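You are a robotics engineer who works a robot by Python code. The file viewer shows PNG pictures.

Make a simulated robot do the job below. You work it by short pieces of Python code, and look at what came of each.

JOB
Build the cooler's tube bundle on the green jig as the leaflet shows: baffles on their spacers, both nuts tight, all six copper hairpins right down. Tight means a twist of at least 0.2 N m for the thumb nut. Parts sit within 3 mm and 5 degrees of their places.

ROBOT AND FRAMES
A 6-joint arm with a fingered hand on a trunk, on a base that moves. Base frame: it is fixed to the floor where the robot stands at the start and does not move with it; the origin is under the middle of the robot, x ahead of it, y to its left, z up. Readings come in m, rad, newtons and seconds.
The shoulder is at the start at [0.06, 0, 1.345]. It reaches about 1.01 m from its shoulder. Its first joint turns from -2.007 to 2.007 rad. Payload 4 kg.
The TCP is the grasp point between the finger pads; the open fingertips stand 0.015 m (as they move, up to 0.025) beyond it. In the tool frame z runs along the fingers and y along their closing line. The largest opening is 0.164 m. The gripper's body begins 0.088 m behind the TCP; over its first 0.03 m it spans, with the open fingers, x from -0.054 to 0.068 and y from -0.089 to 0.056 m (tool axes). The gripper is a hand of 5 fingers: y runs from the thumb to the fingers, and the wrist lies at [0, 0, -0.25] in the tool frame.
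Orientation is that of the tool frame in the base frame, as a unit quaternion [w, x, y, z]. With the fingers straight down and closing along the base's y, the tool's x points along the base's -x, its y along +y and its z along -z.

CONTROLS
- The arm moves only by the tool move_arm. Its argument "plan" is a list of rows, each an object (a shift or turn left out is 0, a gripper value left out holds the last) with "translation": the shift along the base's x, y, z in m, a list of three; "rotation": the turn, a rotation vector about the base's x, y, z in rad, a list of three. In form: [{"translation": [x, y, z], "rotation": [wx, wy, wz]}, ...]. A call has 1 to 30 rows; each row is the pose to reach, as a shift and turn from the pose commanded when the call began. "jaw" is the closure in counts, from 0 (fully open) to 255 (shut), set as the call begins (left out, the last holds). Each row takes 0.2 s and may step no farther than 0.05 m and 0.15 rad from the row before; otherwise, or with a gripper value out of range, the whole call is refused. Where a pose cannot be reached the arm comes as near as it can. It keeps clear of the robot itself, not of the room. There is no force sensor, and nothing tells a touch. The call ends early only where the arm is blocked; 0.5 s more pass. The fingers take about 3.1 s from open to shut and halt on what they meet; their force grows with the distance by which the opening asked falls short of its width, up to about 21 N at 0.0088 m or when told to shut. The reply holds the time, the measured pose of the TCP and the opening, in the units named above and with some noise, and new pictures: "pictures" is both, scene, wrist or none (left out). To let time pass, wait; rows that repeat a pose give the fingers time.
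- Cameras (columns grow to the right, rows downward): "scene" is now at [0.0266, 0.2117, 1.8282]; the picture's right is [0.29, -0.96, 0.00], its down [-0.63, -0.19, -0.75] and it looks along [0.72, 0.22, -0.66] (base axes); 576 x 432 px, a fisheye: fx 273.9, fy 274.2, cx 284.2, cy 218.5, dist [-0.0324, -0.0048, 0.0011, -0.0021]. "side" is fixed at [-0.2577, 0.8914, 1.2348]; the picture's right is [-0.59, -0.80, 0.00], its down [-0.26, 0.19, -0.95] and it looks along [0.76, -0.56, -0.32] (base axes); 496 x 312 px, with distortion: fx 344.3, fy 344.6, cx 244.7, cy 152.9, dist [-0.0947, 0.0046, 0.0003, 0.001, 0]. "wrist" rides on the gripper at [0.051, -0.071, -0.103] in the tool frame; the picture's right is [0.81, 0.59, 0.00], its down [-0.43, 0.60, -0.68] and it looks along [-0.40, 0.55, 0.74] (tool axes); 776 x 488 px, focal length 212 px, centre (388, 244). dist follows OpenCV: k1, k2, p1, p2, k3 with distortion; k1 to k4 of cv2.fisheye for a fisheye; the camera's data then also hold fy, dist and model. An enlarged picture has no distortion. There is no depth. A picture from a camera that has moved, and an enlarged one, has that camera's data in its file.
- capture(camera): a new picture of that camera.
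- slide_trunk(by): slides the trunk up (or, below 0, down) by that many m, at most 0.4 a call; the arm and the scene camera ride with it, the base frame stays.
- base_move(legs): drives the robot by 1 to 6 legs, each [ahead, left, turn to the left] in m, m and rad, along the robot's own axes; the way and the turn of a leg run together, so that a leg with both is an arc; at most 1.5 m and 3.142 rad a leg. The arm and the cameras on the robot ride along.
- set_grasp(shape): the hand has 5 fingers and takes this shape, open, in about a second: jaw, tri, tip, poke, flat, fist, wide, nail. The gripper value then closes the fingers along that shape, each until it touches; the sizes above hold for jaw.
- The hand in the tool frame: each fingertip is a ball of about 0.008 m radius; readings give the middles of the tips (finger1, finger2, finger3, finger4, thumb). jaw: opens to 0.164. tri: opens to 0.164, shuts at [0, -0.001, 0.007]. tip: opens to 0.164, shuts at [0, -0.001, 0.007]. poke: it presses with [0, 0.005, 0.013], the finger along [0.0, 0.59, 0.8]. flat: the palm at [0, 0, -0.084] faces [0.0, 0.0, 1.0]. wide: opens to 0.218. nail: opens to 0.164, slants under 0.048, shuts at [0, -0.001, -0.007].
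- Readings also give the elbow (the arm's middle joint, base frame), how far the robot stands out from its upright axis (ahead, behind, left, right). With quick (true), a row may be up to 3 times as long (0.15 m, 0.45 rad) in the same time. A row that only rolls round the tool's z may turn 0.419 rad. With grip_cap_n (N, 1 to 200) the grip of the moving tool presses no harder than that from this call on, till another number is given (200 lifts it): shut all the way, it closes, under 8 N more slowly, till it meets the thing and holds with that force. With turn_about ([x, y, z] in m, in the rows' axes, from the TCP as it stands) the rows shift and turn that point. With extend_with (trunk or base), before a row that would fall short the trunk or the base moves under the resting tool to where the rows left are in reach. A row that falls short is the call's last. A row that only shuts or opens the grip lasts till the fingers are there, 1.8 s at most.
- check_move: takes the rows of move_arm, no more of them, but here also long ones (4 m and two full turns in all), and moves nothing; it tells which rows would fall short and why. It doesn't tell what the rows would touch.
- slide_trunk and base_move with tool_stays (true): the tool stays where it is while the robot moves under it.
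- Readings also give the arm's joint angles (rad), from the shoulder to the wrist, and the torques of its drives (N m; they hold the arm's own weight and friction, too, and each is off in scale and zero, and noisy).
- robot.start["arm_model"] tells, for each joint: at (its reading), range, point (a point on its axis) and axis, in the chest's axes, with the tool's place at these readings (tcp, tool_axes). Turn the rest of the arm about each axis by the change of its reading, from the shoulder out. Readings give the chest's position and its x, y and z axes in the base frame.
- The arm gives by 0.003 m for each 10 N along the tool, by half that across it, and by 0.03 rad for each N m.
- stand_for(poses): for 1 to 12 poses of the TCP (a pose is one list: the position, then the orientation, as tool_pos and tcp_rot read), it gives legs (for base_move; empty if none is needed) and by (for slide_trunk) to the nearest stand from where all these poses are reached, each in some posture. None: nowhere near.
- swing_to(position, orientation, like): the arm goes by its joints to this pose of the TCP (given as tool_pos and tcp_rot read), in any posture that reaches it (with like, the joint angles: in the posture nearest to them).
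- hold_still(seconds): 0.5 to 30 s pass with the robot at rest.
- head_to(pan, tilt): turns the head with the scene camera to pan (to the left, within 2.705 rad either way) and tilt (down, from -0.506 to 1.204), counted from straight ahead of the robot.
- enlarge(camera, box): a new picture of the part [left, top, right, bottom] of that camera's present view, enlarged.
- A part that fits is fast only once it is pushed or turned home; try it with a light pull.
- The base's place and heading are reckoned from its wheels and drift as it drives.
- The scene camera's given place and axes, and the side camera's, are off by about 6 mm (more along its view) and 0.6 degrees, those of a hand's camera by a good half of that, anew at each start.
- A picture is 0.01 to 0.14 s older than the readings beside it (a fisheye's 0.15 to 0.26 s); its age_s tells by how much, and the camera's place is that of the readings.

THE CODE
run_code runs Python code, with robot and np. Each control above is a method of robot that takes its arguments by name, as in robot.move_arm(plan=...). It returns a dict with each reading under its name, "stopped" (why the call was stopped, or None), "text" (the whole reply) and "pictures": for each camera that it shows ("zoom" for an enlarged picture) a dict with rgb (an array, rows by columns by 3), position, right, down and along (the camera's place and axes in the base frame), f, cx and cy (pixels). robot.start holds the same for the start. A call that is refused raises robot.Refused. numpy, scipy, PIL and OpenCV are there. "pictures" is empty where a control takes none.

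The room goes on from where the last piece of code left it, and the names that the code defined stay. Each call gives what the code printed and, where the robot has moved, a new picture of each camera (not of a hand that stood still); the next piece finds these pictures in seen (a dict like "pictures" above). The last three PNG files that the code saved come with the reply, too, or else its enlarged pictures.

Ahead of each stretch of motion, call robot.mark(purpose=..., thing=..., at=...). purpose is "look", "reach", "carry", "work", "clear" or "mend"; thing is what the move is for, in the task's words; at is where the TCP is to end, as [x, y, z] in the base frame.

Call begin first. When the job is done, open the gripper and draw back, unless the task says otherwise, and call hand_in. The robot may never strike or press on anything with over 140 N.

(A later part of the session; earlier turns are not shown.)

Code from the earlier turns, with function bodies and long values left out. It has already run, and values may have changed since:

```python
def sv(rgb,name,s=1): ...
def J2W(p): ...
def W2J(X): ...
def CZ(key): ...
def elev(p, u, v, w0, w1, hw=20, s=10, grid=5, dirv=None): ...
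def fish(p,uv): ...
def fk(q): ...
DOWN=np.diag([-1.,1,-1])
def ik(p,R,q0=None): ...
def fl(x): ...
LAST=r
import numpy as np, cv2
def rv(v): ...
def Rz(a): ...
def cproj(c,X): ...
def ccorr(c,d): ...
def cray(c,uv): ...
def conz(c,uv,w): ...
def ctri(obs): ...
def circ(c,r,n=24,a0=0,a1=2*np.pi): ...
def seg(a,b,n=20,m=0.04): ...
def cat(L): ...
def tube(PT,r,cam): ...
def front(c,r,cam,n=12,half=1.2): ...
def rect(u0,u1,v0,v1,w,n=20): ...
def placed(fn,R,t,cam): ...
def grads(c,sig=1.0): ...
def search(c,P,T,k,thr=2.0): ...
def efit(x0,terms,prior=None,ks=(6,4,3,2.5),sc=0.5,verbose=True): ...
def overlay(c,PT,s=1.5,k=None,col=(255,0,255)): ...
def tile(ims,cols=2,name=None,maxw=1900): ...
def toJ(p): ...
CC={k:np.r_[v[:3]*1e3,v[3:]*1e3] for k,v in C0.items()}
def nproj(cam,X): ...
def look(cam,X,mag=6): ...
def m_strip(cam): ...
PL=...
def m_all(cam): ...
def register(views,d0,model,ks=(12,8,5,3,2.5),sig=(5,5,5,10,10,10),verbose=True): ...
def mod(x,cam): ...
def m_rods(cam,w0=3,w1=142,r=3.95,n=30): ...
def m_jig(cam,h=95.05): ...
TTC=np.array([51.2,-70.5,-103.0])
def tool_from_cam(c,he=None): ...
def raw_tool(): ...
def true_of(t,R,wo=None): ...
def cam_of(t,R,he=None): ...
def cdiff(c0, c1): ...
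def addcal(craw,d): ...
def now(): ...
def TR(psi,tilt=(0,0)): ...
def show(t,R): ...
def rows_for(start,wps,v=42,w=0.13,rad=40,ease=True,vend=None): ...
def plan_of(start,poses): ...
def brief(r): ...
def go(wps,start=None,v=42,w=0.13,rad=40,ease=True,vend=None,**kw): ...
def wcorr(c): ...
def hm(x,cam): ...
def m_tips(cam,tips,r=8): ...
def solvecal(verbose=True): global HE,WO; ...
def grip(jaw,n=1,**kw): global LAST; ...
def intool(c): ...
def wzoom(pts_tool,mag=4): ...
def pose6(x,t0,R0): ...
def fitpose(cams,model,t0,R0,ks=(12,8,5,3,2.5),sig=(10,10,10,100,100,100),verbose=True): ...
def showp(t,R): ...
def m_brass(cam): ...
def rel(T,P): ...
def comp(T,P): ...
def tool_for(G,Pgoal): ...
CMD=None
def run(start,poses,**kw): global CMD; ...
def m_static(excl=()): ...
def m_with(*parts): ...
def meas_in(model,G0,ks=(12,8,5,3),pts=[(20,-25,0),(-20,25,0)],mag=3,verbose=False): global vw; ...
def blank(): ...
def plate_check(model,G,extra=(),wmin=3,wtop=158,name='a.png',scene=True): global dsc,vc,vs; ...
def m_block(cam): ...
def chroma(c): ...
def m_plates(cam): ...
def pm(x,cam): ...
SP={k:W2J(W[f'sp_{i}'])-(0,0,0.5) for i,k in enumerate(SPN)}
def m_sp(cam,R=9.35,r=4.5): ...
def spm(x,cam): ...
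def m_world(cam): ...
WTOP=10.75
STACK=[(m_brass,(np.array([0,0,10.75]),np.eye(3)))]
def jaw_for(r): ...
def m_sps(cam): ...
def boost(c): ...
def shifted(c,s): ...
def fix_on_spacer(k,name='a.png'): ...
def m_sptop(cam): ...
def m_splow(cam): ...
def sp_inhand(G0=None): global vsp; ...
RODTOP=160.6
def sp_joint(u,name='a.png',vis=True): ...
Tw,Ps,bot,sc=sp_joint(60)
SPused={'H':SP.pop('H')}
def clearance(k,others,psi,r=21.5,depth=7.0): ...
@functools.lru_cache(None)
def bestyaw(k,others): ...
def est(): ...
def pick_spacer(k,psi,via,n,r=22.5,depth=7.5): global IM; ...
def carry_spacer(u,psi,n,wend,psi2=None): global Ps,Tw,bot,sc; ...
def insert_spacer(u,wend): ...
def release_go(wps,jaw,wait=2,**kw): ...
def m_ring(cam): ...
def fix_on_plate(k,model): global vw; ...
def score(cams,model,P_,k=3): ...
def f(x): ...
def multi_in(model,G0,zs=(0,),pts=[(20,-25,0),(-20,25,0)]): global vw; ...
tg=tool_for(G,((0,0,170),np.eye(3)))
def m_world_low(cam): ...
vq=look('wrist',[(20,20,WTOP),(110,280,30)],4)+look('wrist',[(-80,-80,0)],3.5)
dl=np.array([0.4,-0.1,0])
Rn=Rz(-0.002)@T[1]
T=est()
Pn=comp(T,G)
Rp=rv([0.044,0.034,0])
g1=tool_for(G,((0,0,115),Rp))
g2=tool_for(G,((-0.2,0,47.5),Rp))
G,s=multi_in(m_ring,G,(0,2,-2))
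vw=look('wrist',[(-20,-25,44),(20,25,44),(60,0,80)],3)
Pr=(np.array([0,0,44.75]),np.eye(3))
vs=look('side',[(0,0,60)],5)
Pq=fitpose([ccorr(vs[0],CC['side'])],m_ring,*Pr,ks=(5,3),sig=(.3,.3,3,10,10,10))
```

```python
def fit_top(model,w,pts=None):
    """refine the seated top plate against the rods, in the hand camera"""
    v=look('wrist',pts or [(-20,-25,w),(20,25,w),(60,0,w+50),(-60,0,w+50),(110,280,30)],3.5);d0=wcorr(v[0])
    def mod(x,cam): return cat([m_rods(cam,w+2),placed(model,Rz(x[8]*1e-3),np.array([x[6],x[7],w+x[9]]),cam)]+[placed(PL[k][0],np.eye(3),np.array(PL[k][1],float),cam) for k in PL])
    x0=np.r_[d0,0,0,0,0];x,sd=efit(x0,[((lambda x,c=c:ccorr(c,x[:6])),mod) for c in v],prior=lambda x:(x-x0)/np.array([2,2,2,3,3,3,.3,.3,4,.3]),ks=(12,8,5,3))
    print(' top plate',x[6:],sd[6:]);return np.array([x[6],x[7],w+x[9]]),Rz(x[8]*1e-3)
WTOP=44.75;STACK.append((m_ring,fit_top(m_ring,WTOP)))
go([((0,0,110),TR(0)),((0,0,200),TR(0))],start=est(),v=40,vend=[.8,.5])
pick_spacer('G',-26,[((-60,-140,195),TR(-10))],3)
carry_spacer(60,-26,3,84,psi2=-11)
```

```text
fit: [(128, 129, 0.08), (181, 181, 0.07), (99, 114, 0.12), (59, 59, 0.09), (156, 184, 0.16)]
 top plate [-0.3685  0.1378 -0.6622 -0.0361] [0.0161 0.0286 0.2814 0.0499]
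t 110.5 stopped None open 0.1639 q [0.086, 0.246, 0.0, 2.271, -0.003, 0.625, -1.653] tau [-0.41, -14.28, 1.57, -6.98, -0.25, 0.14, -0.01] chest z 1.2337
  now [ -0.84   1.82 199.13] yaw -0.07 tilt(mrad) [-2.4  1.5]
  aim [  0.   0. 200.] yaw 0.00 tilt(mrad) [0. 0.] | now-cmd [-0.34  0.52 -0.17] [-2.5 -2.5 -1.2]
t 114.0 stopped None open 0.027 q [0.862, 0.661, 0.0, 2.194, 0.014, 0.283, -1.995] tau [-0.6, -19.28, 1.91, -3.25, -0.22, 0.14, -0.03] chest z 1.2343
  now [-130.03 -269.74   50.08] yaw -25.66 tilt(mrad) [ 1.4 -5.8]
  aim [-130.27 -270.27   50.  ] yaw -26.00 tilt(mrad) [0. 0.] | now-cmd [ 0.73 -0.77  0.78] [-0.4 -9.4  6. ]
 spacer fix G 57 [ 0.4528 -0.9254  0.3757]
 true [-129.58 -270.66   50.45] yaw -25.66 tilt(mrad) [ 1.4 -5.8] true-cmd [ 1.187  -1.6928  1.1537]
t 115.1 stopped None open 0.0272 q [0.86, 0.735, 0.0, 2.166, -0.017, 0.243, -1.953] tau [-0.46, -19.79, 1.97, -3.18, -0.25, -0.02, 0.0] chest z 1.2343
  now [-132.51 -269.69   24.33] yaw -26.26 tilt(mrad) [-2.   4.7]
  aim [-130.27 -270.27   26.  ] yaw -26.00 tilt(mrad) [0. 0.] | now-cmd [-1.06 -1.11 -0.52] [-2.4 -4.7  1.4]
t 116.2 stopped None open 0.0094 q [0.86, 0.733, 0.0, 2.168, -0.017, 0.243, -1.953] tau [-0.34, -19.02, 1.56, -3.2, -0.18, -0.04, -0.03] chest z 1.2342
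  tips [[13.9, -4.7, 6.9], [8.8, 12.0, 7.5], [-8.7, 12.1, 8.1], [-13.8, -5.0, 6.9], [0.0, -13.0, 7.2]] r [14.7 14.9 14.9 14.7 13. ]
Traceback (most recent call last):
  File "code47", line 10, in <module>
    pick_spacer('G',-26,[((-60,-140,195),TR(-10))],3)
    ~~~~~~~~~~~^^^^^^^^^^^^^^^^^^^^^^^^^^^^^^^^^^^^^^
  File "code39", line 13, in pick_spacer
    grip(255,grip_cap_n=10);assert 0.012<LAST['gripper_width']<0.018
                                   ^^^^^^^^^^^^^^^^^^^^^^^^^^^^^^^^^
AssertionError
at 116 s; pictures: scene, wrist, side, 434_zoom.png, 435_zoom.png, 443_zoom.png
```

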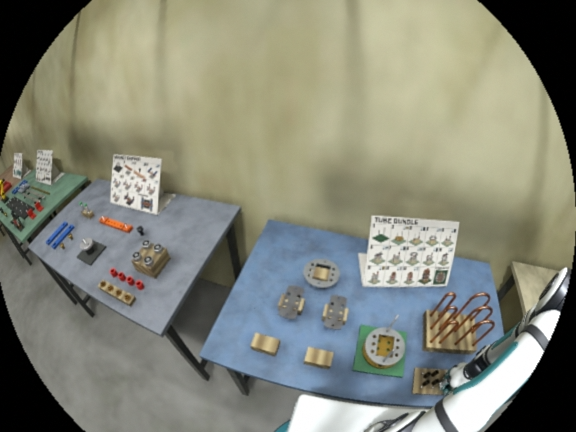

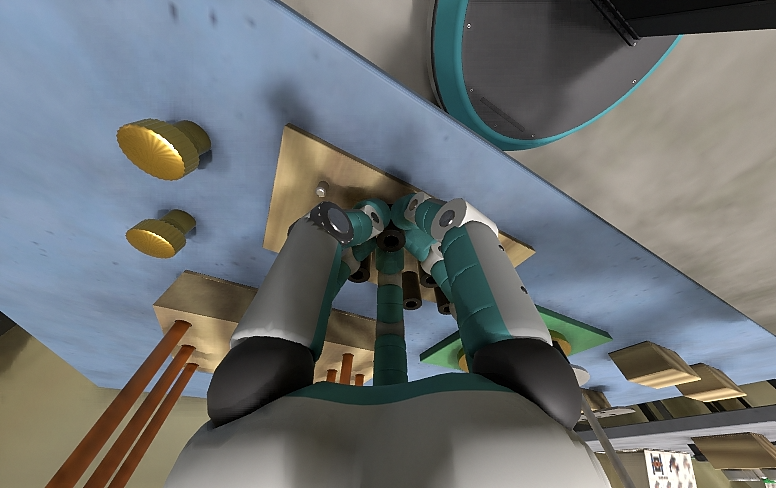

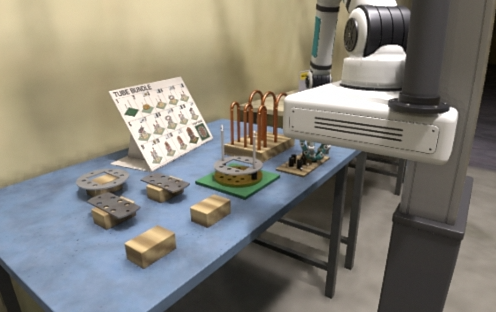

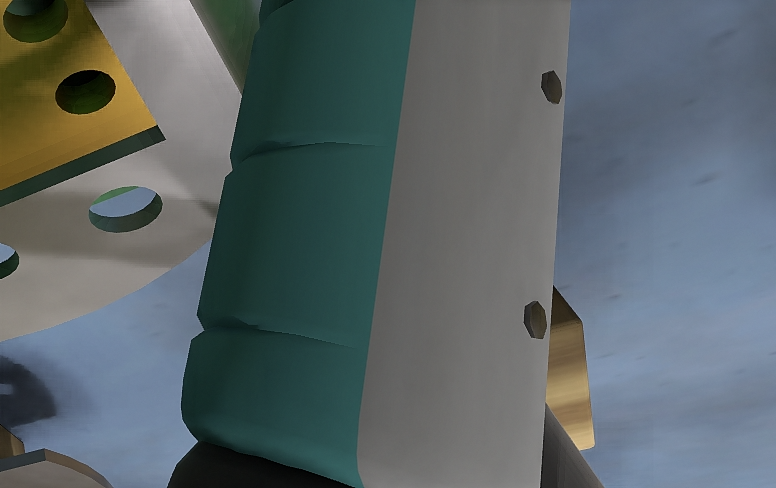

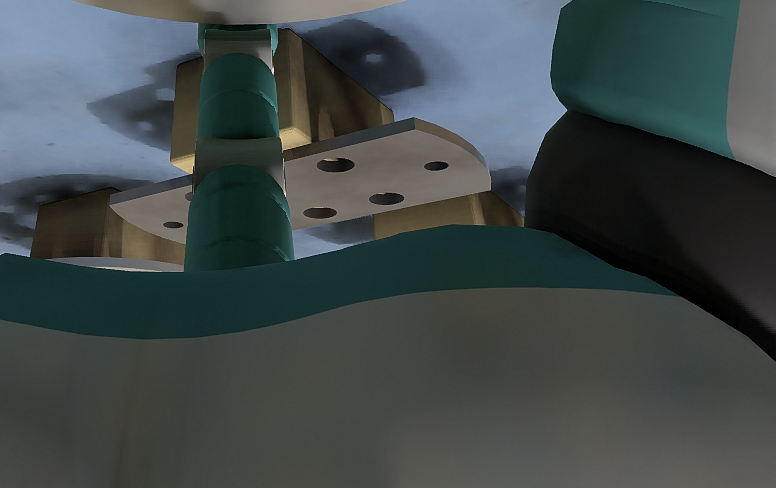

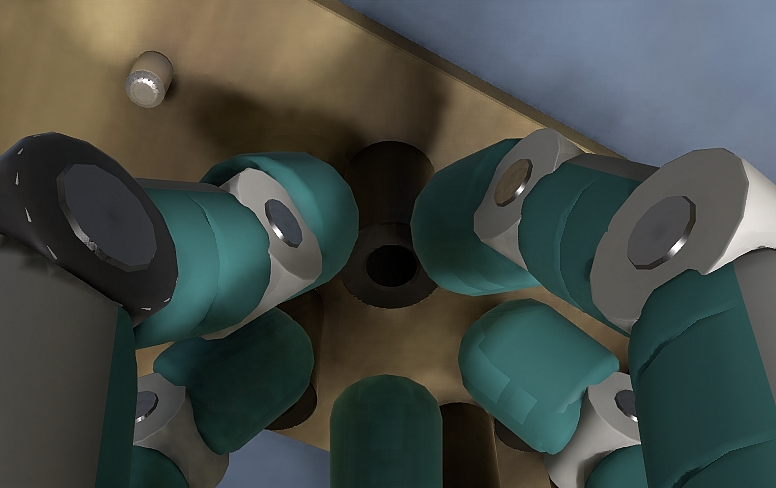

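```python
import inspect
def rmean(): f=np.array(LAST['fingertips'])*1e3;return np.hypot(f[:,0],f[:,1]).mean()
def held_sp(): return 12.5<rmean()<18
def pick_spacer(k,psi,via,n,r=22.5,depth=7.0):
    global IM
    h=SP[k];robot.mark(purpose='reach',thing=f'spacer {n}',at=fl(J2W(h)))
    kw={} if abs(rmean()-r)<1.0 else {'jaw':jaw_for(r)}
    go(via+[((h[0],h[1],105),TR(psi)),((h[0],h[1],50),TR(psi))],start=est(),v=42,rad=35,**kw)
    assert LAST['stopped'] is None
    st,sc,IM=fix_on_spacer(k);print(' true',show(*st),'true-cmd',st[0]-CMD[0]);assert sc>35
    st=(st[0],est()[1]);wg=26.5-depth+7
    go([((h[0],h[1],41),TR(psi)),((h[0],h[1],wg),TR(psi))],start=st,v=12,rad=4)
    grip(255,grip_cap_n=10);SPused[k]=SP.pop(k);assert held_sp()
def carry_spacer(u,psi,n,wend,psi2=None):
    global Tw,Ps,bot,sc
    psi2=psi if psi2 is None else psi2
    T=est();robot.mark(purpose='carry',thing=f"spacer {n} onto the {'far' if u>0 else 'near'} rod",at=fl(J2W((u,0,wend))))
    mid=np.array([T[0][0]*.75+u*.25,T[0][1]*.72,178]) if T[0][1]<-250 else np.array([T[0][0]*.85+u*.15,T[0][1]*.85,195])
    go([(T[0]+(0,0,45),TR(psi)),(mid,TR((psi+psi2)/2)),((u,0,226),TR(psi2)),((u,0,195),TR(psi2))],start=T,v=40,rad=35,vend=[.6,.3,.15])
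    assert LAST['stopped'] is None and held_sp()
    Tw,Ps,bot,sc=sp_joint(u);print(' true-cmd',Tw[0]-CMD[0])
def insert_spacer(u,wend):
    T=est();dl=np.r_[np.array([u,0])-bot[:2],0];gap=bot[2]-RODTOP;assert np.linalg.norm(dl)<3 and gap>1 and sc>60
    zs=[gap*.5,gap+.5,gap+4,gap+10];tot=Tw[0][2]-wend
    if tot-zs[-1]<3: zs=[z for z in zs if z<tot-2]+[tot]
    else:
        n=max(2,int(np.ceil((tot-zs[-1])/17)));st=np.sin(np.pi*(np.arange(n)+.8)/(n+.4));zs+=list(zs[-1]+np.cumsum(st)/st.sum()*(tot-zs[-1]))
    run(T,[(T[0]+dl+(0,0,-z),T[1]) for z in zs])
    assert LAST['stopped'] is None and abs(now()[0][2]-wend)<3 and held_sp()
SPused['G']=SP.pop('G')
carry_spacer(60,-26,3,84,psi2=-11)
```

```text
t 120.5 stopped None open 0.01 q [0.077, 0.384, 0.0, 2.079, -0.003, 0.679, -1.452] tau [0.29, -17.32, 1.58, -7.59, -0.25, 0.12, -0.08] chest z 1.2349
  now [ 60.18  -0.77 193.96] yaw -10.99 tilt(mrad) [-3.3  1.8]
  aim [ 60.   0. 195.] yaw -11.00 tilt(mrad) [0. 0.] | now-cmd [ 0.68 -2.07 -0.34] [-2.2 -2.   0.2]
 fit: [(161, 169, 0.1), (228, 231, 0.1), (112, 121, 0.17), (209, 221, 0.14)]
 tool by hand camera [ 59.64  -0.07 194.57] yaw -10.96 tilt(mrad) [-2.6  1.3] minus reading [-0.5407  0.7012  0.6067]
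 score 90 x [ -0.18   0.67   1.57 -14.26  -8.29   9.37   9.11] top [ 59.46   0.61 196.64] bottom [ 59.67   0.1  166.64]
 true-cmd [ 0.1397 -1.3668  0.2686]
at 120 s; pictures: scene, wrist, side, a.png
```

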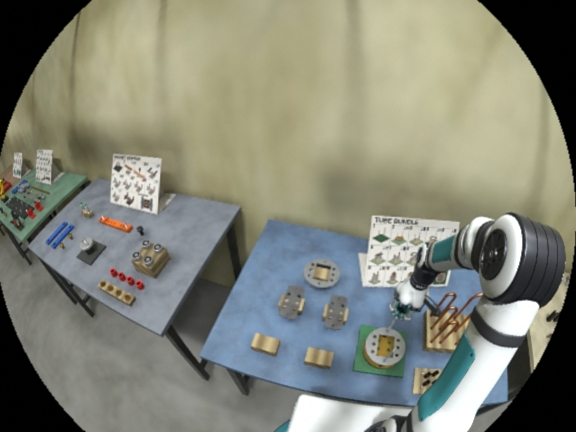

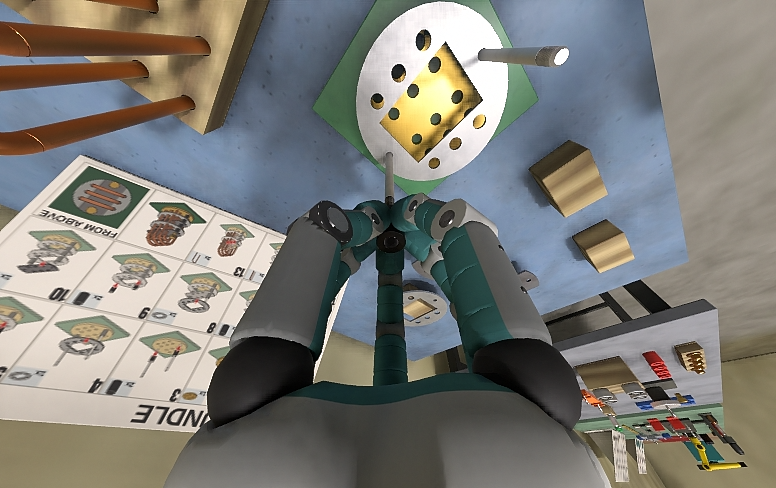

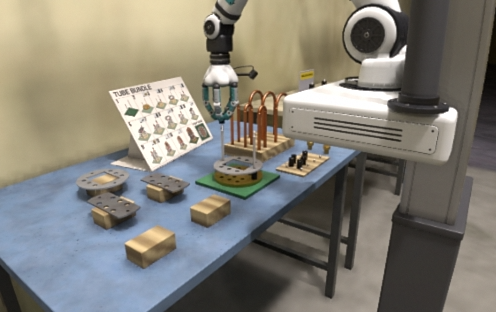

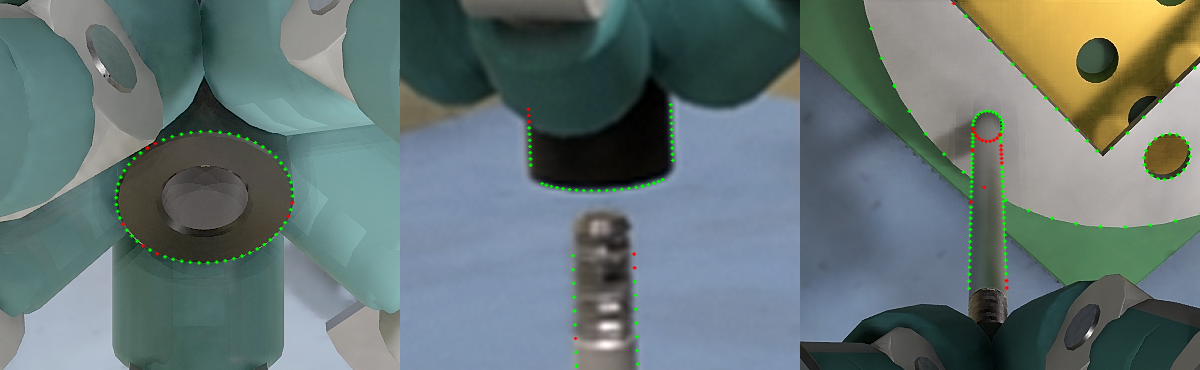

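```python
insert_spacer(60,82)
robot.mark(purpose='clear',thing='spacer 3',at=fl(J2W((60,0,200))))
grip(jaw_for(22.5))
pick_spacer('C',0,[((60,0,200),TR(-11)),((-30,-150,195),TR(-5))],4)
carry_spacer(-60,0,4,82)
```

```text
t 123.0 stopped None open 0.0102 q [0.077, 0.642, 0.0, 2.053, -0.007, 0.445, -1.45] tau [-1.06, -19.91, 1.74, -5.36, -0.26, -0.01, -0.01] chest z 1.2349
  now [59.27 -1.69 84.  ] yaw -11.02 tilt(mrad) [-4.6  1.6]
  aim [60.33 -0.1  82.43] yaw -11.00 tilt(mrad) [-1.1 -0.1] | now-cmd [-0.55 -2.89  2.27] [-3.5 -2.3 -0.4]
t 124.5 stopped None open 0.0291 q [0.077, 0.642, 0.0, 2.053, -0.007, 0.447, -1.449] tau [-0.3, -19.88, 1.88, -4.99, -0.2, 0.05, -0.06] chest z 1.2349
  tips [[21.9, -7.1, 5.8], [13.2, 19.6, 6.5], [-13.5, 18.2, 6.2], [-21.9, -7.4, 7.4], [0.1, -22.9, 6.3]] r [23.  23.6 22.7 23.1 22.9]
t 128.5 stopped None open 0.029 q [0.799, 0.703, 0.0, 2.094, 0.002, 0.344, -2.372] tau [-0.64, -20.2, 1.73, -4.42, -0.28, 0.06, -0.01] chest z 1.2342
  now [ -90.52 -276.68   46.46] yaw 0.14 tilt(mrad) [-1.8 -0.3]
  aim [ -89.83 -276.22   50.  ] yaw 0.00 tilt(mrad) [0. 0.] | now-cmd [-0.19 -1.76 -2.84] [-1.  -4.2  2.4]
 spacer fix C 48 [1.674  0.9347 0.8673]
 true [ -88.85 -275.75   47.33] yaw 0.14 tilt(mrad) [-1.8 -0.3] true-cmd [ 1.4832 -0.8227 -1.9716]
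t 129.5 stopped None open 0.029 q [0.801, 0.757, 0.0, 2.075, 0.002, 0.307, -2.374] tau [-0.02, -20.1, 1.8, -3.41, -0.19, -0.07, -0.09] chest z 1.2343
  now [ -91.59 -277.02   27.12] yaw 0.11 tilt(mrad) [-2.   0.2]
  aim [ -89.83 -276.22   26.5 ] yaw 0.00 tilt(mrad) [0. 0.] | now-cmd [-0.27 -1.62 -1.35] [-2.  -3.8  2. ]
t 130.8 stopped None open 0.012 q [0.801, 0.757, 0.0, 2.077, 0.002, 0.307, -2.374] tau [-0.31, -20.14, 1.46, -3.96, -0.13, -0.04, -0.1] chest z 1.2342
  tips [[13.7, -5.3, 6.0], [7.7, 11.8, 7.1], [-8.4, 13.4, 6.7], [-15.0, -4.4, 6.8], [-0.1, -14.9, 7.0]] r [14.7 14.1 15.8 15.6 14.9]
t 134.2 stopped None open 0.0112 q [0.099, 0.133, 0.0, 2.452, -0.002, 0.557, -1.67] tau [-0.11, -12.23, 1.72, -6.07, -0.15, 0.03, -0.06] chest z 1.2337
  now [-60.58   0.75 193.86] yaw 0.17 tilt(mrad) [-2.2 -0.9]
  aim [-60.   0. 195.] yaw 0.00 tilt(mrad) [0. 0.] | now-cmd [-0.08 -0.55 -0.44] [-2.2 -4.9  3. ]
 fit: [(195, 203, 0.1), (212, 221, 0.1), (129, 143, 0.13), (431, 444, 0.12)]
 tool by hand camera [-61.18   1.26 194.69] yaw 0.14 tilt(mrad) [-0.7 -0.2] minus reading [-0.5956  0.5093  0.8301]
 score 70 x [  0.52  -0.06  -2.14 -28.66  29.7    9.17   8.95] top [-60.65   1.2  193.05] bottom [-61.54   0.31 163.08]
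 true-cmd [-0.6767 -0.0403  0.392 ]
at 134 s; pictures: scene, wrist, side, a.png
```

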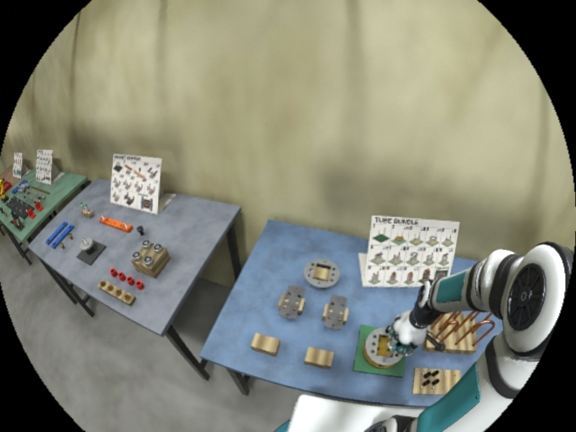

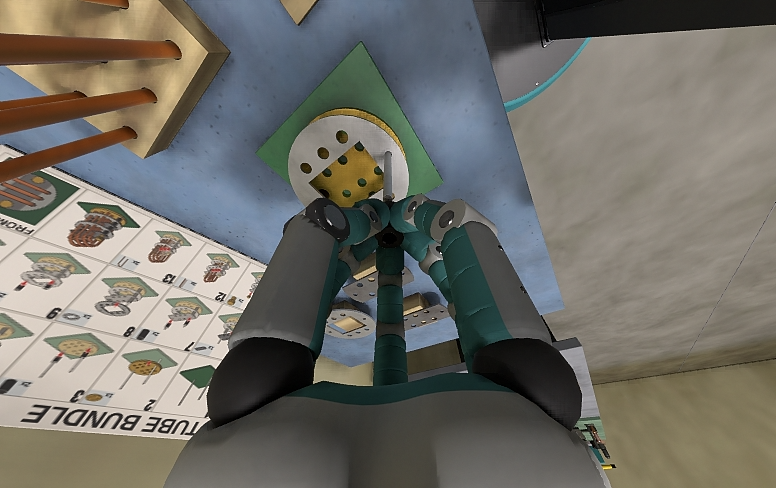

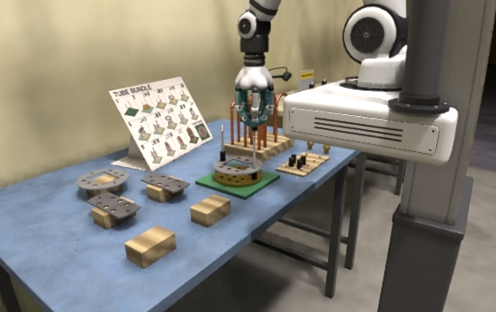

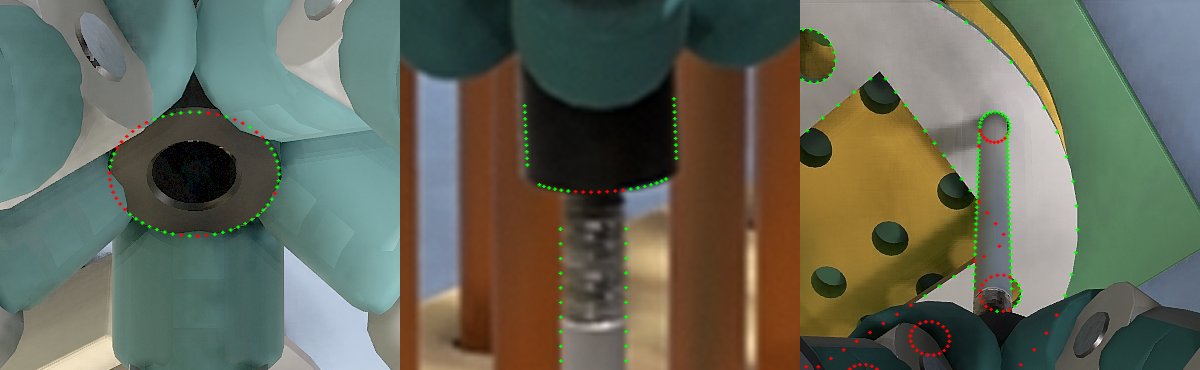

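```python
def fix_on_spacer(k,name='a.png'):
    v=look('wrist',[SP[k]-(0,0,5)],4)[0];T=est();c0=dict(v,**cam_of(*T));c=boost(c0)
    mod=lambda x,cam:cat([placed(lambda c:cat([circ((0,0,0),9.3,40),circ((0,0,0),4.9,30),front((0,0,-30),9.25,c,14,0.9)]),np.eye(3),SP[k],cam)])
    best=None
    for s0 in [(0,0),(1.2,0),(-1.2,0),(0,1.2),(0,-1.2)]:
        x,sd=efit([*s0,0],[((lambda x:shifted(c,x)),mod)],prior=lambda x:x/np.array([3,3,.15]),ks=(10,6,4,3),verbose=False)
        P_,T_=mod(x,c['t']+x);q,n,ok,w=search(shifted(c,x),P_,T_,3);sc=(ok&(np.abs(((cproj(shifted(c,x),P_)-q)*n).sum(1))<1.2)).sum()
        if best is None or sc>best[0]: best=(sc,x)
    sc,x=best;print(' spacer fix',k,sc,x)
    return (T[0]+x,T[1]),sc,overlay(shifted(c0,x),mod(x,c['t']+x),0.8)
insert_spacer(-60,82)
robot.mark(purpose='clear',thing='spacer 4',at=fl(J2W((-60,0,200))))
grip(jaw_for(22.5))
def m_strip(cam): return cat([circ((0,0,0),74.85,14,-.42,.42),circ((0,0,0),74.85,14,np.pi-.42,np.pi+.42),seg((-67,32.5,0),(67,32.5,0),30),seg((-67,-32.5,0),(67,-32.5,0),30)]+[circ((u,0,0),4.32,24) for u in(-60,60)]+[circ((u,v,0),6.8,20) for u in(-30,0,30) for v in(-20,20)])
b=np.array(PL['S2'][1]);hc=b+(-15,0,0);robot.mark(purpose='reach',thing='first strip baffle',at=fl(J2W(hc)))
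go([((-60,0,212),TR(0)),((40,130,205),TR(-55)),((hc[0],hc[1],140),TR(-90)),((hc[0],hc[1],64),TR(-90))],start=est(),v=42,w=0.145,rad=35,jaw=jaw_for(82),grip_cap_n=200)
print(np.round(np.array(LAST['fingertips'])*1e3,1))
G,s=multi_in(m_strip,rel(est(),(b,np.eye(3))),(0,2,-2),pts=[(0,-25,0),(0,45,0)]);st=tool_for(G,(b,np.eye(3)));print(show(*st))
vs=look('side',[(0,0,70)],5)
tile([overlay(intool(vw[0]),placed(m_strip,G[1],G[0],TTC),1,k=3),cv2.resize(vs[0]['rgb'],None,fx=1.55,fy=1.55)],2,'a.png');
```

```text
t 137.5 stopped None open 0.0112 q [0.105, 0.489, 0.0, 2.414, -0.002, 0.237, -1.674] tau [0.2, -16.6, 1.71, -4.24, -0.32, -0.2, -0.04] chest z 1.2337
  now [-59.81  -0.69  82.55] yaw 0.15 tilt(mrad) [-0.2  0.1]
  aim [-58.46  -0.31  82.31] yaw 0.00 tilt(mrad) [ 0. -0.] | now-cmd [-0.85 -1.68  0.95] [-0.2 -3.9  2.6]
t 138.9 stopped None open 0.0297 q [0.105, 0.489, 0.0, 2.414, -0.003, 0.237, -1.674] tau [-0.13, -15.67, 1.66, -2.95, -0.23, 0.06, -0.05] chest z 1.2337
  tips [[21.0, -7.3, 6.6], [13.6, 18.1, 6.6], [-14.5, 17.8, 6.4], [-22.3, -6.6, 6.3], [-0.4, -23.0, 6.2]] r [22.2 22.6 23.  23.3 23. ]
t 143.2 stopped None open 0.1477 q [-0.328, 0.787, 0.0, 1.833, -0.002, 0.522, 0.33] tau [-0.72, -23.05, 1.82, -5.65, -0.2, -0.03, 0.0] chest z 1.2343
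  now [ 94.59 200.33  60.41] yaw -89.97 tilt(mrad) [-1.5 -0.8]
  aim [ 95.28 200.26  64.  ] yaw -90.00 tilt(mrad) [0. 0.] | now-cmd [-0.2  -1.23 -2.89] [-5.5 -0.8  0.5]
[[ 78.1 -24.7   7.6]
 [ 47.9  65.3   8. ]
 [-47.5  66.6   7. ]
 [-77.8 -25.6   6.8]
 [  0.2 -82.    7.2]]
   in hand score 413 [-0.98 16.02 29.18] rot [   -1.5     1.2 -1569.2] world [111.42 199.4   34.88] yaw(mrad) -1.6 tilt(mrad) [ 5.7 -4.3]
[ 94.27 201.26  61.89] yaw -89.91 tilt(mrad) [-1.7  0.2]
at 143 s; pictures: scene, wrist, side, a.png
```

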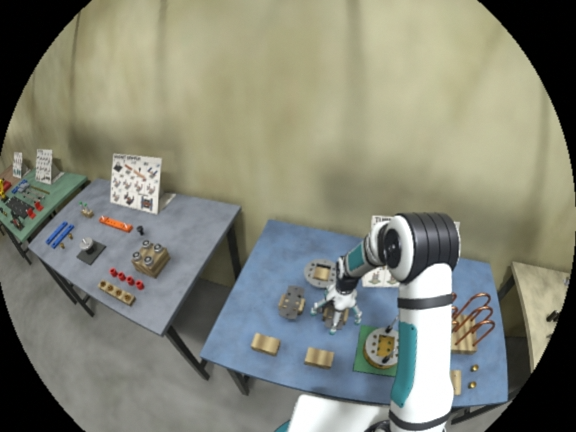

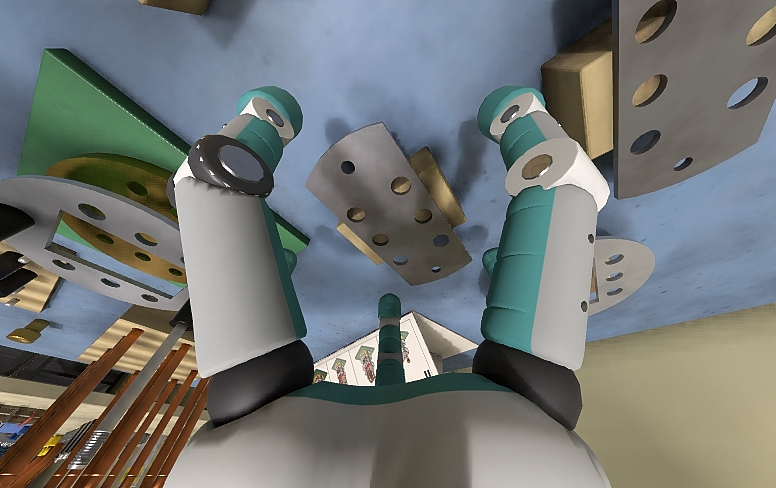

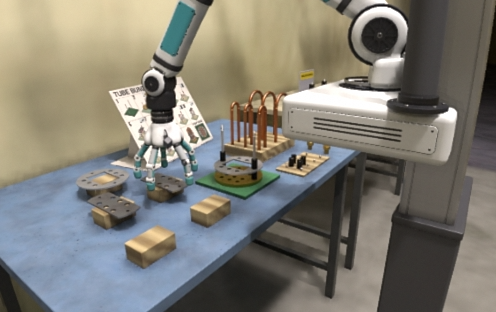

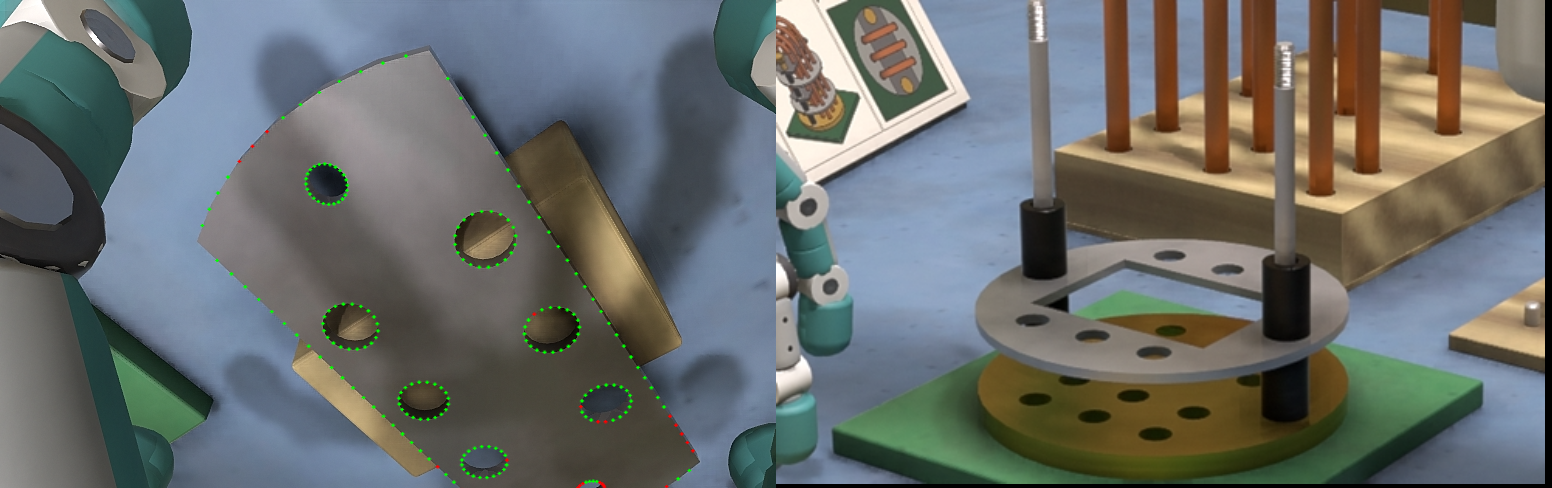

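```python
go([((hc[0],hc[1],48),TR(-90)),((hc[0],hc[1],35.5),TR(-90))],start=st,v=14,rad=4)
grip(jaw_for(64.0))
SPT=[(0,-25,0),(0,45,0)]
G,s=multi_in(m_strip,(np.array([0,15,2.7]),G[1]),(0,2,-2),pts=SPT);G0=G
robot.mark(purpose='carry',thing='first strip baffle onto the rods',at=fl(J2W((-15,0,100))))
T=est();go([(T[0]+(0,0,13),T[1])],start=T,v=7)
print(np.round(np.array(LAST['fingertips'])*1e3,1))
G,s=multi_in(m_strip,G,(0,2,-2),pts=SPT)
vs=look('side',[b+(0,0,20)],5.5)
tile([overlay(intool(vw[0]),placed(m_strip,G[1],G[0],TTC),1,k=3),cv2.resize(vs[0]['rgb'],None,fx=2.2,fy=2.2)],2,'a.png');
```

```text
t 144.3 stopped None open 0.1477 q [-0.326, 0.846, 0.0, 1.81, -0.002, 0.485, 0.328] tau [-0.15, -23.24, 1.68, -5.39, -0.15, 0.01, -0.07] chest z 1.2342
  now [ 94.7  200.89  35.99] yaw -89.90 tilt(mrad) [-2.1  1.3]
  aim [ 95.28 200.26  35.5 ] yaw -90.00 tilt(mrad) [0. 0.] | now-cmd [-1.09  0.33 -0.92] [-7.9  1.6  3.3]
t 146.0 stopped None open 0.0971 q [-0.325, 0.846, 0.0, 1.808, -0.003, 0.483, 0.33] tau [-1.51, -22.19, 1.85, -2.65, -0.11, 1.14, -0.02] chest z 1.2335
  tips [[49.1, -16.6, 7.4], [38.3, 48.3, 7.1], [-37.7, 47.6, 7.2], [-48.6, -16.3, 6.2], [0.0, -55.1, 7.2]] r [51.8 61.6 60.7 51.3 55.1]
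   in hand score 130 [ 1.99 16.59 -1.2 ] rot [  -65.6    71.4 -1571.1] world [112.89 201.21  38.89] yaw(mrad) -0.1 tilt(mrad) [92.9 -0.6]
t 147.1 stopped None open 0.1123 q [-0.326, 0.815, 0.0, 1.822, -0.002, 0.503, 0.328] tau [0.18, -22.22, 1.68, -5.93, -0.18, 0.16, -0.1] chest z 1.2334
  now [ 95.24 199.26  49.94] yaw -89.86 tilt(mrad) [-2.   0.4]
  aim [ 96.29 199.26  50.61] yaw -90.09 tilt(mrad) [ 5.7 -4.3] | now-cmd [-0.56 -1.3   0.04] [-7.8  0.7  4.1]
[[ 60.6 -20.1   6.7]
 [ 37.5  52.1   6.9]
 [-36.7  51.6   7. ]
 [-61.6 -19.    7.1]
 [  0.2 -64.3   7.3]]
   in hand score 117 [ 0.67 25.73 10.95] rot [  140.7  -171.7 -1563.3] world [122.07 199.95  39.78] yaw(mrad) -3.8 tilt(mrad) [-193.4  -23.5]
at 147 s; pictures: scene, wrist, side, a.png
```

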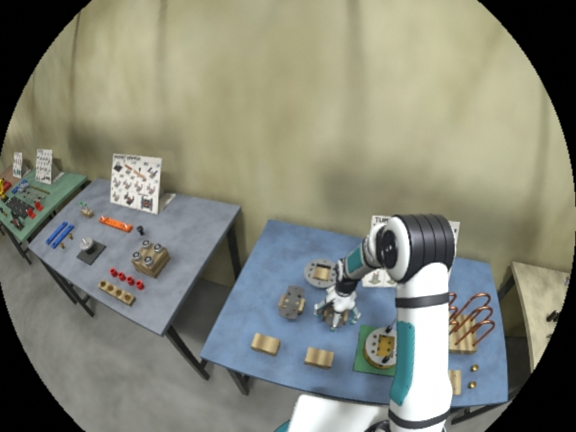

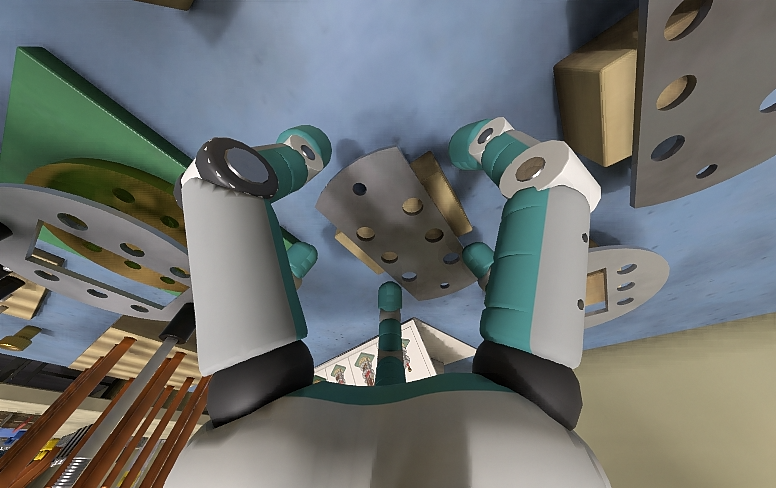

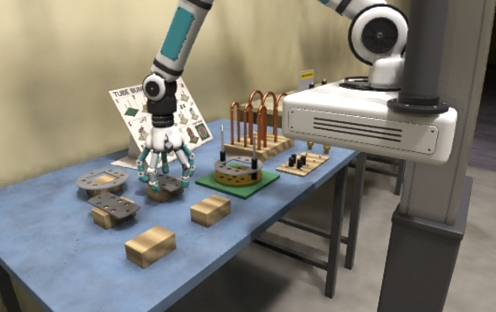

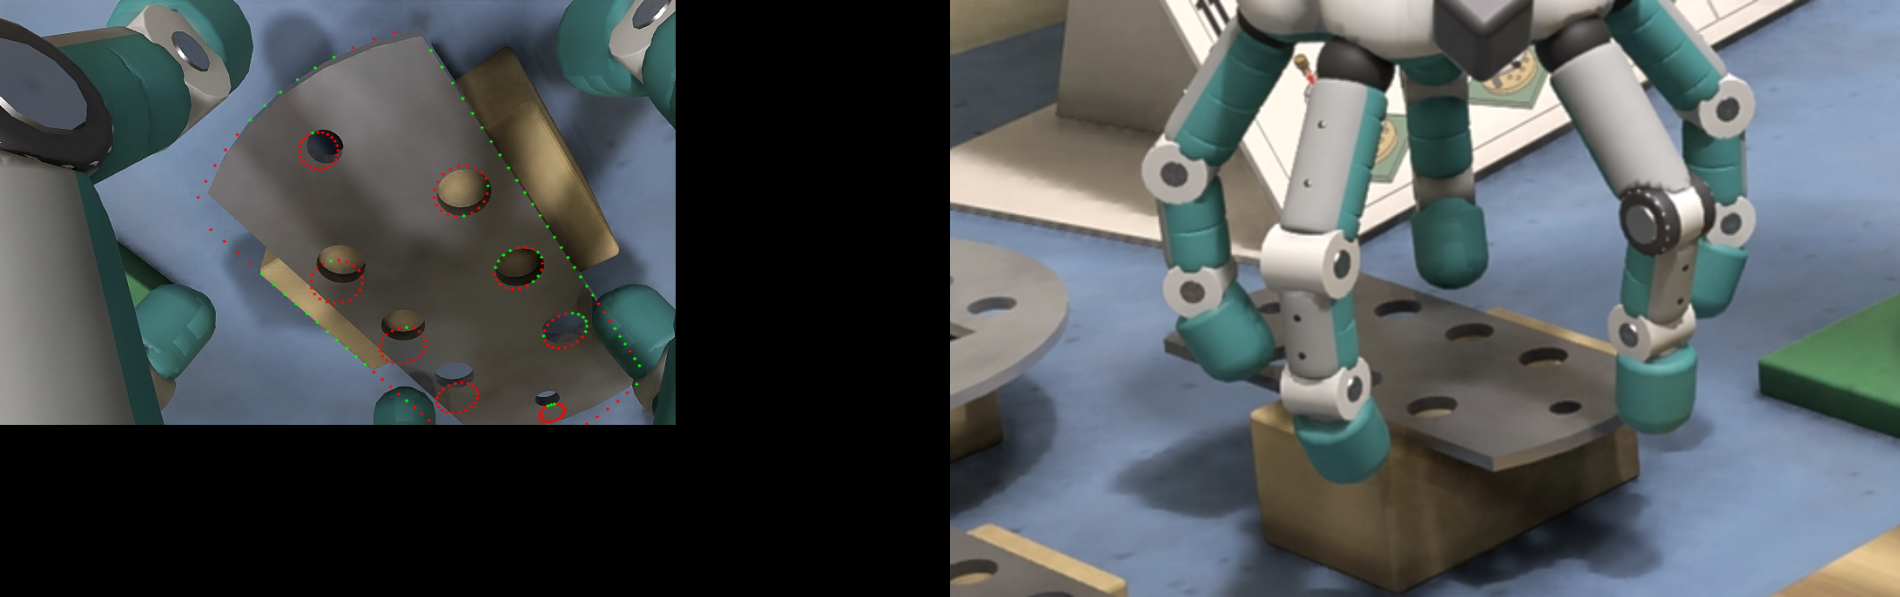

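```python
vs=look('side',[b],6);vc=look('scene',[b,(110,370,30),(-80,330,35)],6)
cs=ccorr(vs[0],CC['side'])
c1=intool(vw[0]);Tn=est();cw=dict(vw[0],**cam_of(*Tn))
A=conz(cw,(325*776/676,146*776/676),32.75);B=conz(cw,(548*776/676,398*776/676),32.75);print(A,B)
Ps2=fitpose([cs],m_strip,(A+B)/2,Rz(np.arctan2(*(B-A)[[1,0]])),ks=(8,5,3),sig=(3,3,.1,1,1,30));print(showp(*Ps2))
G,s=multi_in(m_strip,rel(Tn,Ps2),(0,2,-2),pts=SPT)
def m_blk(c): return rect(c[0]-28,c[0]+28,c[1]-45,c[1]+45,28.75,10)
Tt=tool_for(G,Ps2);print(show(*Tt),show(*Tn));cw=dict(vw[0],**cam_of(*Tt))
tile([overlay(cw,cat([placed(m_strip,Ps2[1],Ps2[0],cw['t']),m_blk(b)]),1.1),overlay(cs,cat([placed(m_strip,Ps2[1],Ps2[0],cs['t']),m_blk(b)]),1.8)],2,'a.png');
```

```text
[ 63.9742 199.6001  32.75  ] [185.1193 198.7906  32.75  ]
 fit: [(162, 176, 0.2)]
  sd [0.1919 0.1582 0.0985 0.7814 0.6034 1.3987]
[121.71 200.2   32.75] yaw(mrad) -5.5 tilt(mrad) [-0.  -0.4]
   in hand score 389 [-0.01 27.48 17.23] rot [   -1.3     1.9 -1566.1] world [123.85 199.31  33.5 ] yaw(mrad) -6.3 tilt(mrad) [ 7.8 -3.9]
[ 94.21 200.27  49.95] yaw -90.05 tilt(mrad) [-2.1 -0.8] [ 96.29 199.26  50.61] yaw -90.09 tilt(mrad) [ 5.7 -4.3]
at 147 s; pictures: a.png
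```

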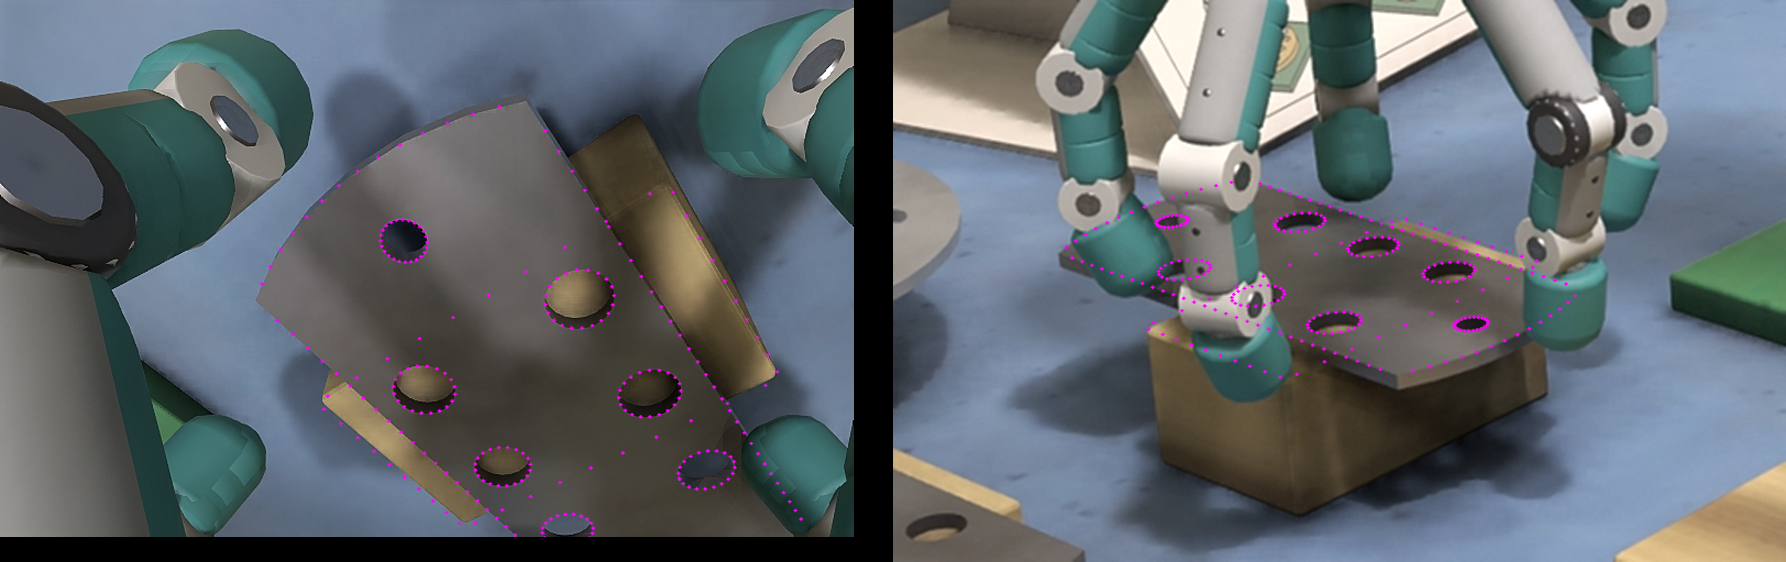

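```python
def est():
    p=CMD[0];return p+np.array([0.25-0.0037*p[1],-1.1+0.002*p[1]+0.002*p[0],0.25-0.0015*p[1]]),CMD[1]@rv([0.001,-0.005,0])
PL['S2']=(m_strip,list(Ps2[0]))
robot.mark(purpose='mend',thing='first strip baffle, grip anew crosswise',at=fl(J2W((111,188,37))))
go([((100,197,68),TR(-80)),((111,188,68),TR(0))],start=est(),v=25,w=0.148,rad=8,jaw=0)
LAST=robot.set_grasp(shape='tri');brief(LAST);print(np.round(np.array(LAST['fingertips'])*1e3,1))
SPT2=[(25,0,0),(-30,0,0)]
G,s=multi_in(m_strip,rel(est(),Ps2),(0,2,-2),pts=SPT2);st=tool_for(G,Ps2);print(show(*st),show(*est()))
vs=look('side',[(111,188,70)],3.5)
tile([overlay(intool(vw[0]),placed(m_strip,G[1],G[0],TTC),1,k=3),cv2.resize(vs[0]['rgb'],None,fx=2.2,fy=2.2)],2,'a.png');
```

```text
t 150.2 stopped None open 0.1641 q [-0.293, 0.794, 0.0, 1.791, 0.003, 0.555, -1.281] tau [-0.8, -22.57, 1.8, -6.31, -0.27, 0.1, -0.04] chest z 1.2335
  now [111.42 188.94  67.91] yaw 0.13 tilt(mrad) [2.  2.1]
  aim [111. 188.  68.] yaw 0.00 tilt(mrad) [0. 0.] | now-cmd [-0.07  0.43 -0.15] [ 1.  -2.9  2.3]
t 151.1 stopped None open 0.1641 q [-0.293, 0.794, 0.0, 1.791, 0.003, 0.555, -1.279] tau [-0.26, -22.91, 1.84, -6.01, -0.24, 0.08, 0.0] chest z 1.2334
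[[ 109.7  -34.7   -7.7]
 [  53.5   72.8    7.3]
 [ -52.9   72.5    7. ]
 [-110.5  -36.4   -9.8]
 [   0.3  -89.4    6.7]]
   in hand score 479 [-10.68  11.15  35.2 ] rot [ 1.1 -1.5  4.2] world [121.72 199.16  32.82] yaw(mrad) -4.2 tilt(mrad) [-1.1 -1.5]
[111.05 189.02  67.94] yaw -0.07 tilt(mrad) [1.1 1.1] [111.04 188.01  68.02] yaw -0.00 tilt(mrad) [-0. -0.]
at 151 s; pictures: scene, wrist, side, a.png
```

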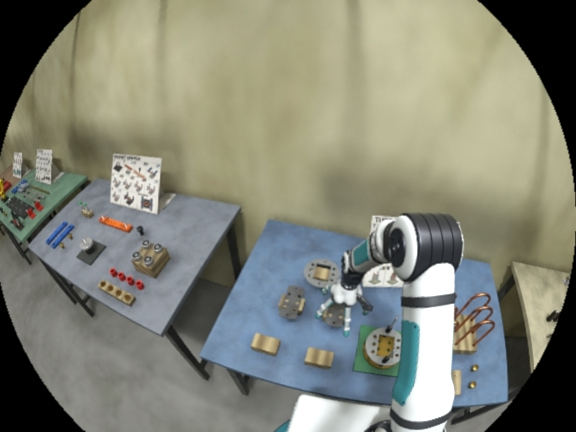

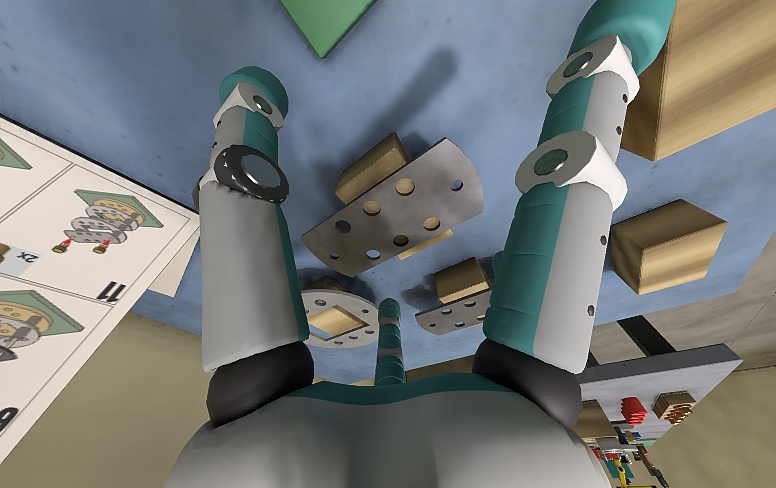

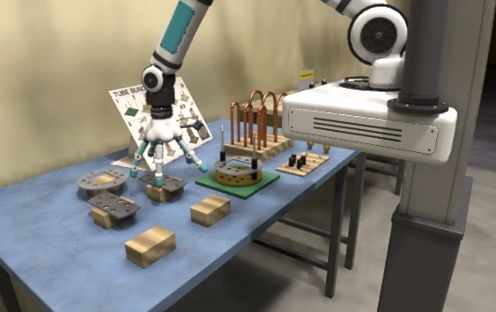

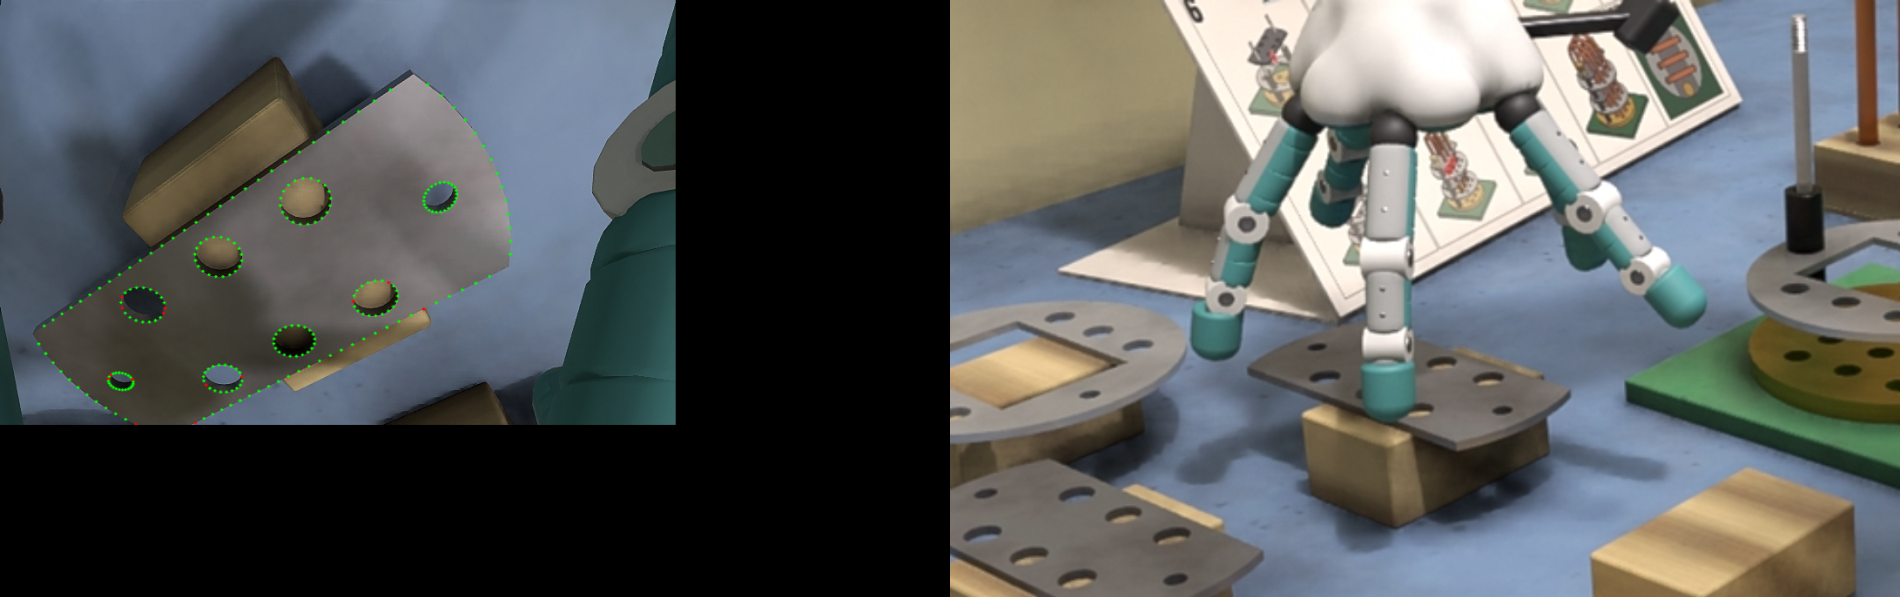

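```python
go([((111,188.5,50),TR(0)),((111,188.5,37.3),TR(0)),((111,168,37.3),TR(0))],start=st,v=8,rad=2,jaw=jaw_for(70))
print(np.round(np.array(LAST['fingertips'])*1e3,1))
G,s=multi_in(m_strip,(np.array([-10.7,16.2,4.5]),DOWN.copy()),(0,2,-2),pts=SPT2)
vs=look('side',[(111,180,40)],5)
tile([overlay(intool(vw[0]),placed(m_strip,G[1],G[0],TTC),1,k=3),cv2.resize(vs[0]['rgb'],None,fx=2.2,fy=2.2)],2,'a.png');
```

```text
t 153.4 stopped None open 0.125 q [-0.253, 0.853, 0.0, 1.789, 0.003, 0.497, -1.321] tau [0.63, -23.06, 1.6, -5.12, -0.35, 0.01, -0.05] chest z 1.2334
  now [111.03 166.44  36.25] yaw 0.04 tilt(mrad) [-0.4  1.8]
  aim [111.  168.   37.3] yaw 0.00 tilt(mrad) [0. 0.] | now-cmd [-0.41 -1.04 -1.15] [-0.3 -2.1 -0.4]
[[ 109.7  -34.7   -7.7]
 [  40.8   56.4    7.2]
 [ -41.5   57.1    6.8]
 [-110.5  -36.4   -9.8]
 [   0.6  -69.9    7.5]]
   in hand score 470 [-11.76  16.8    5.12] rot [  1.3  -1.5 -12.4] world [122.81 183.75  32.28] yaw(mrad) 13.6 tilt(mrad) [-2.3 -2.6]
at 153 s; pictures: scene, wrist, side, a.png
```

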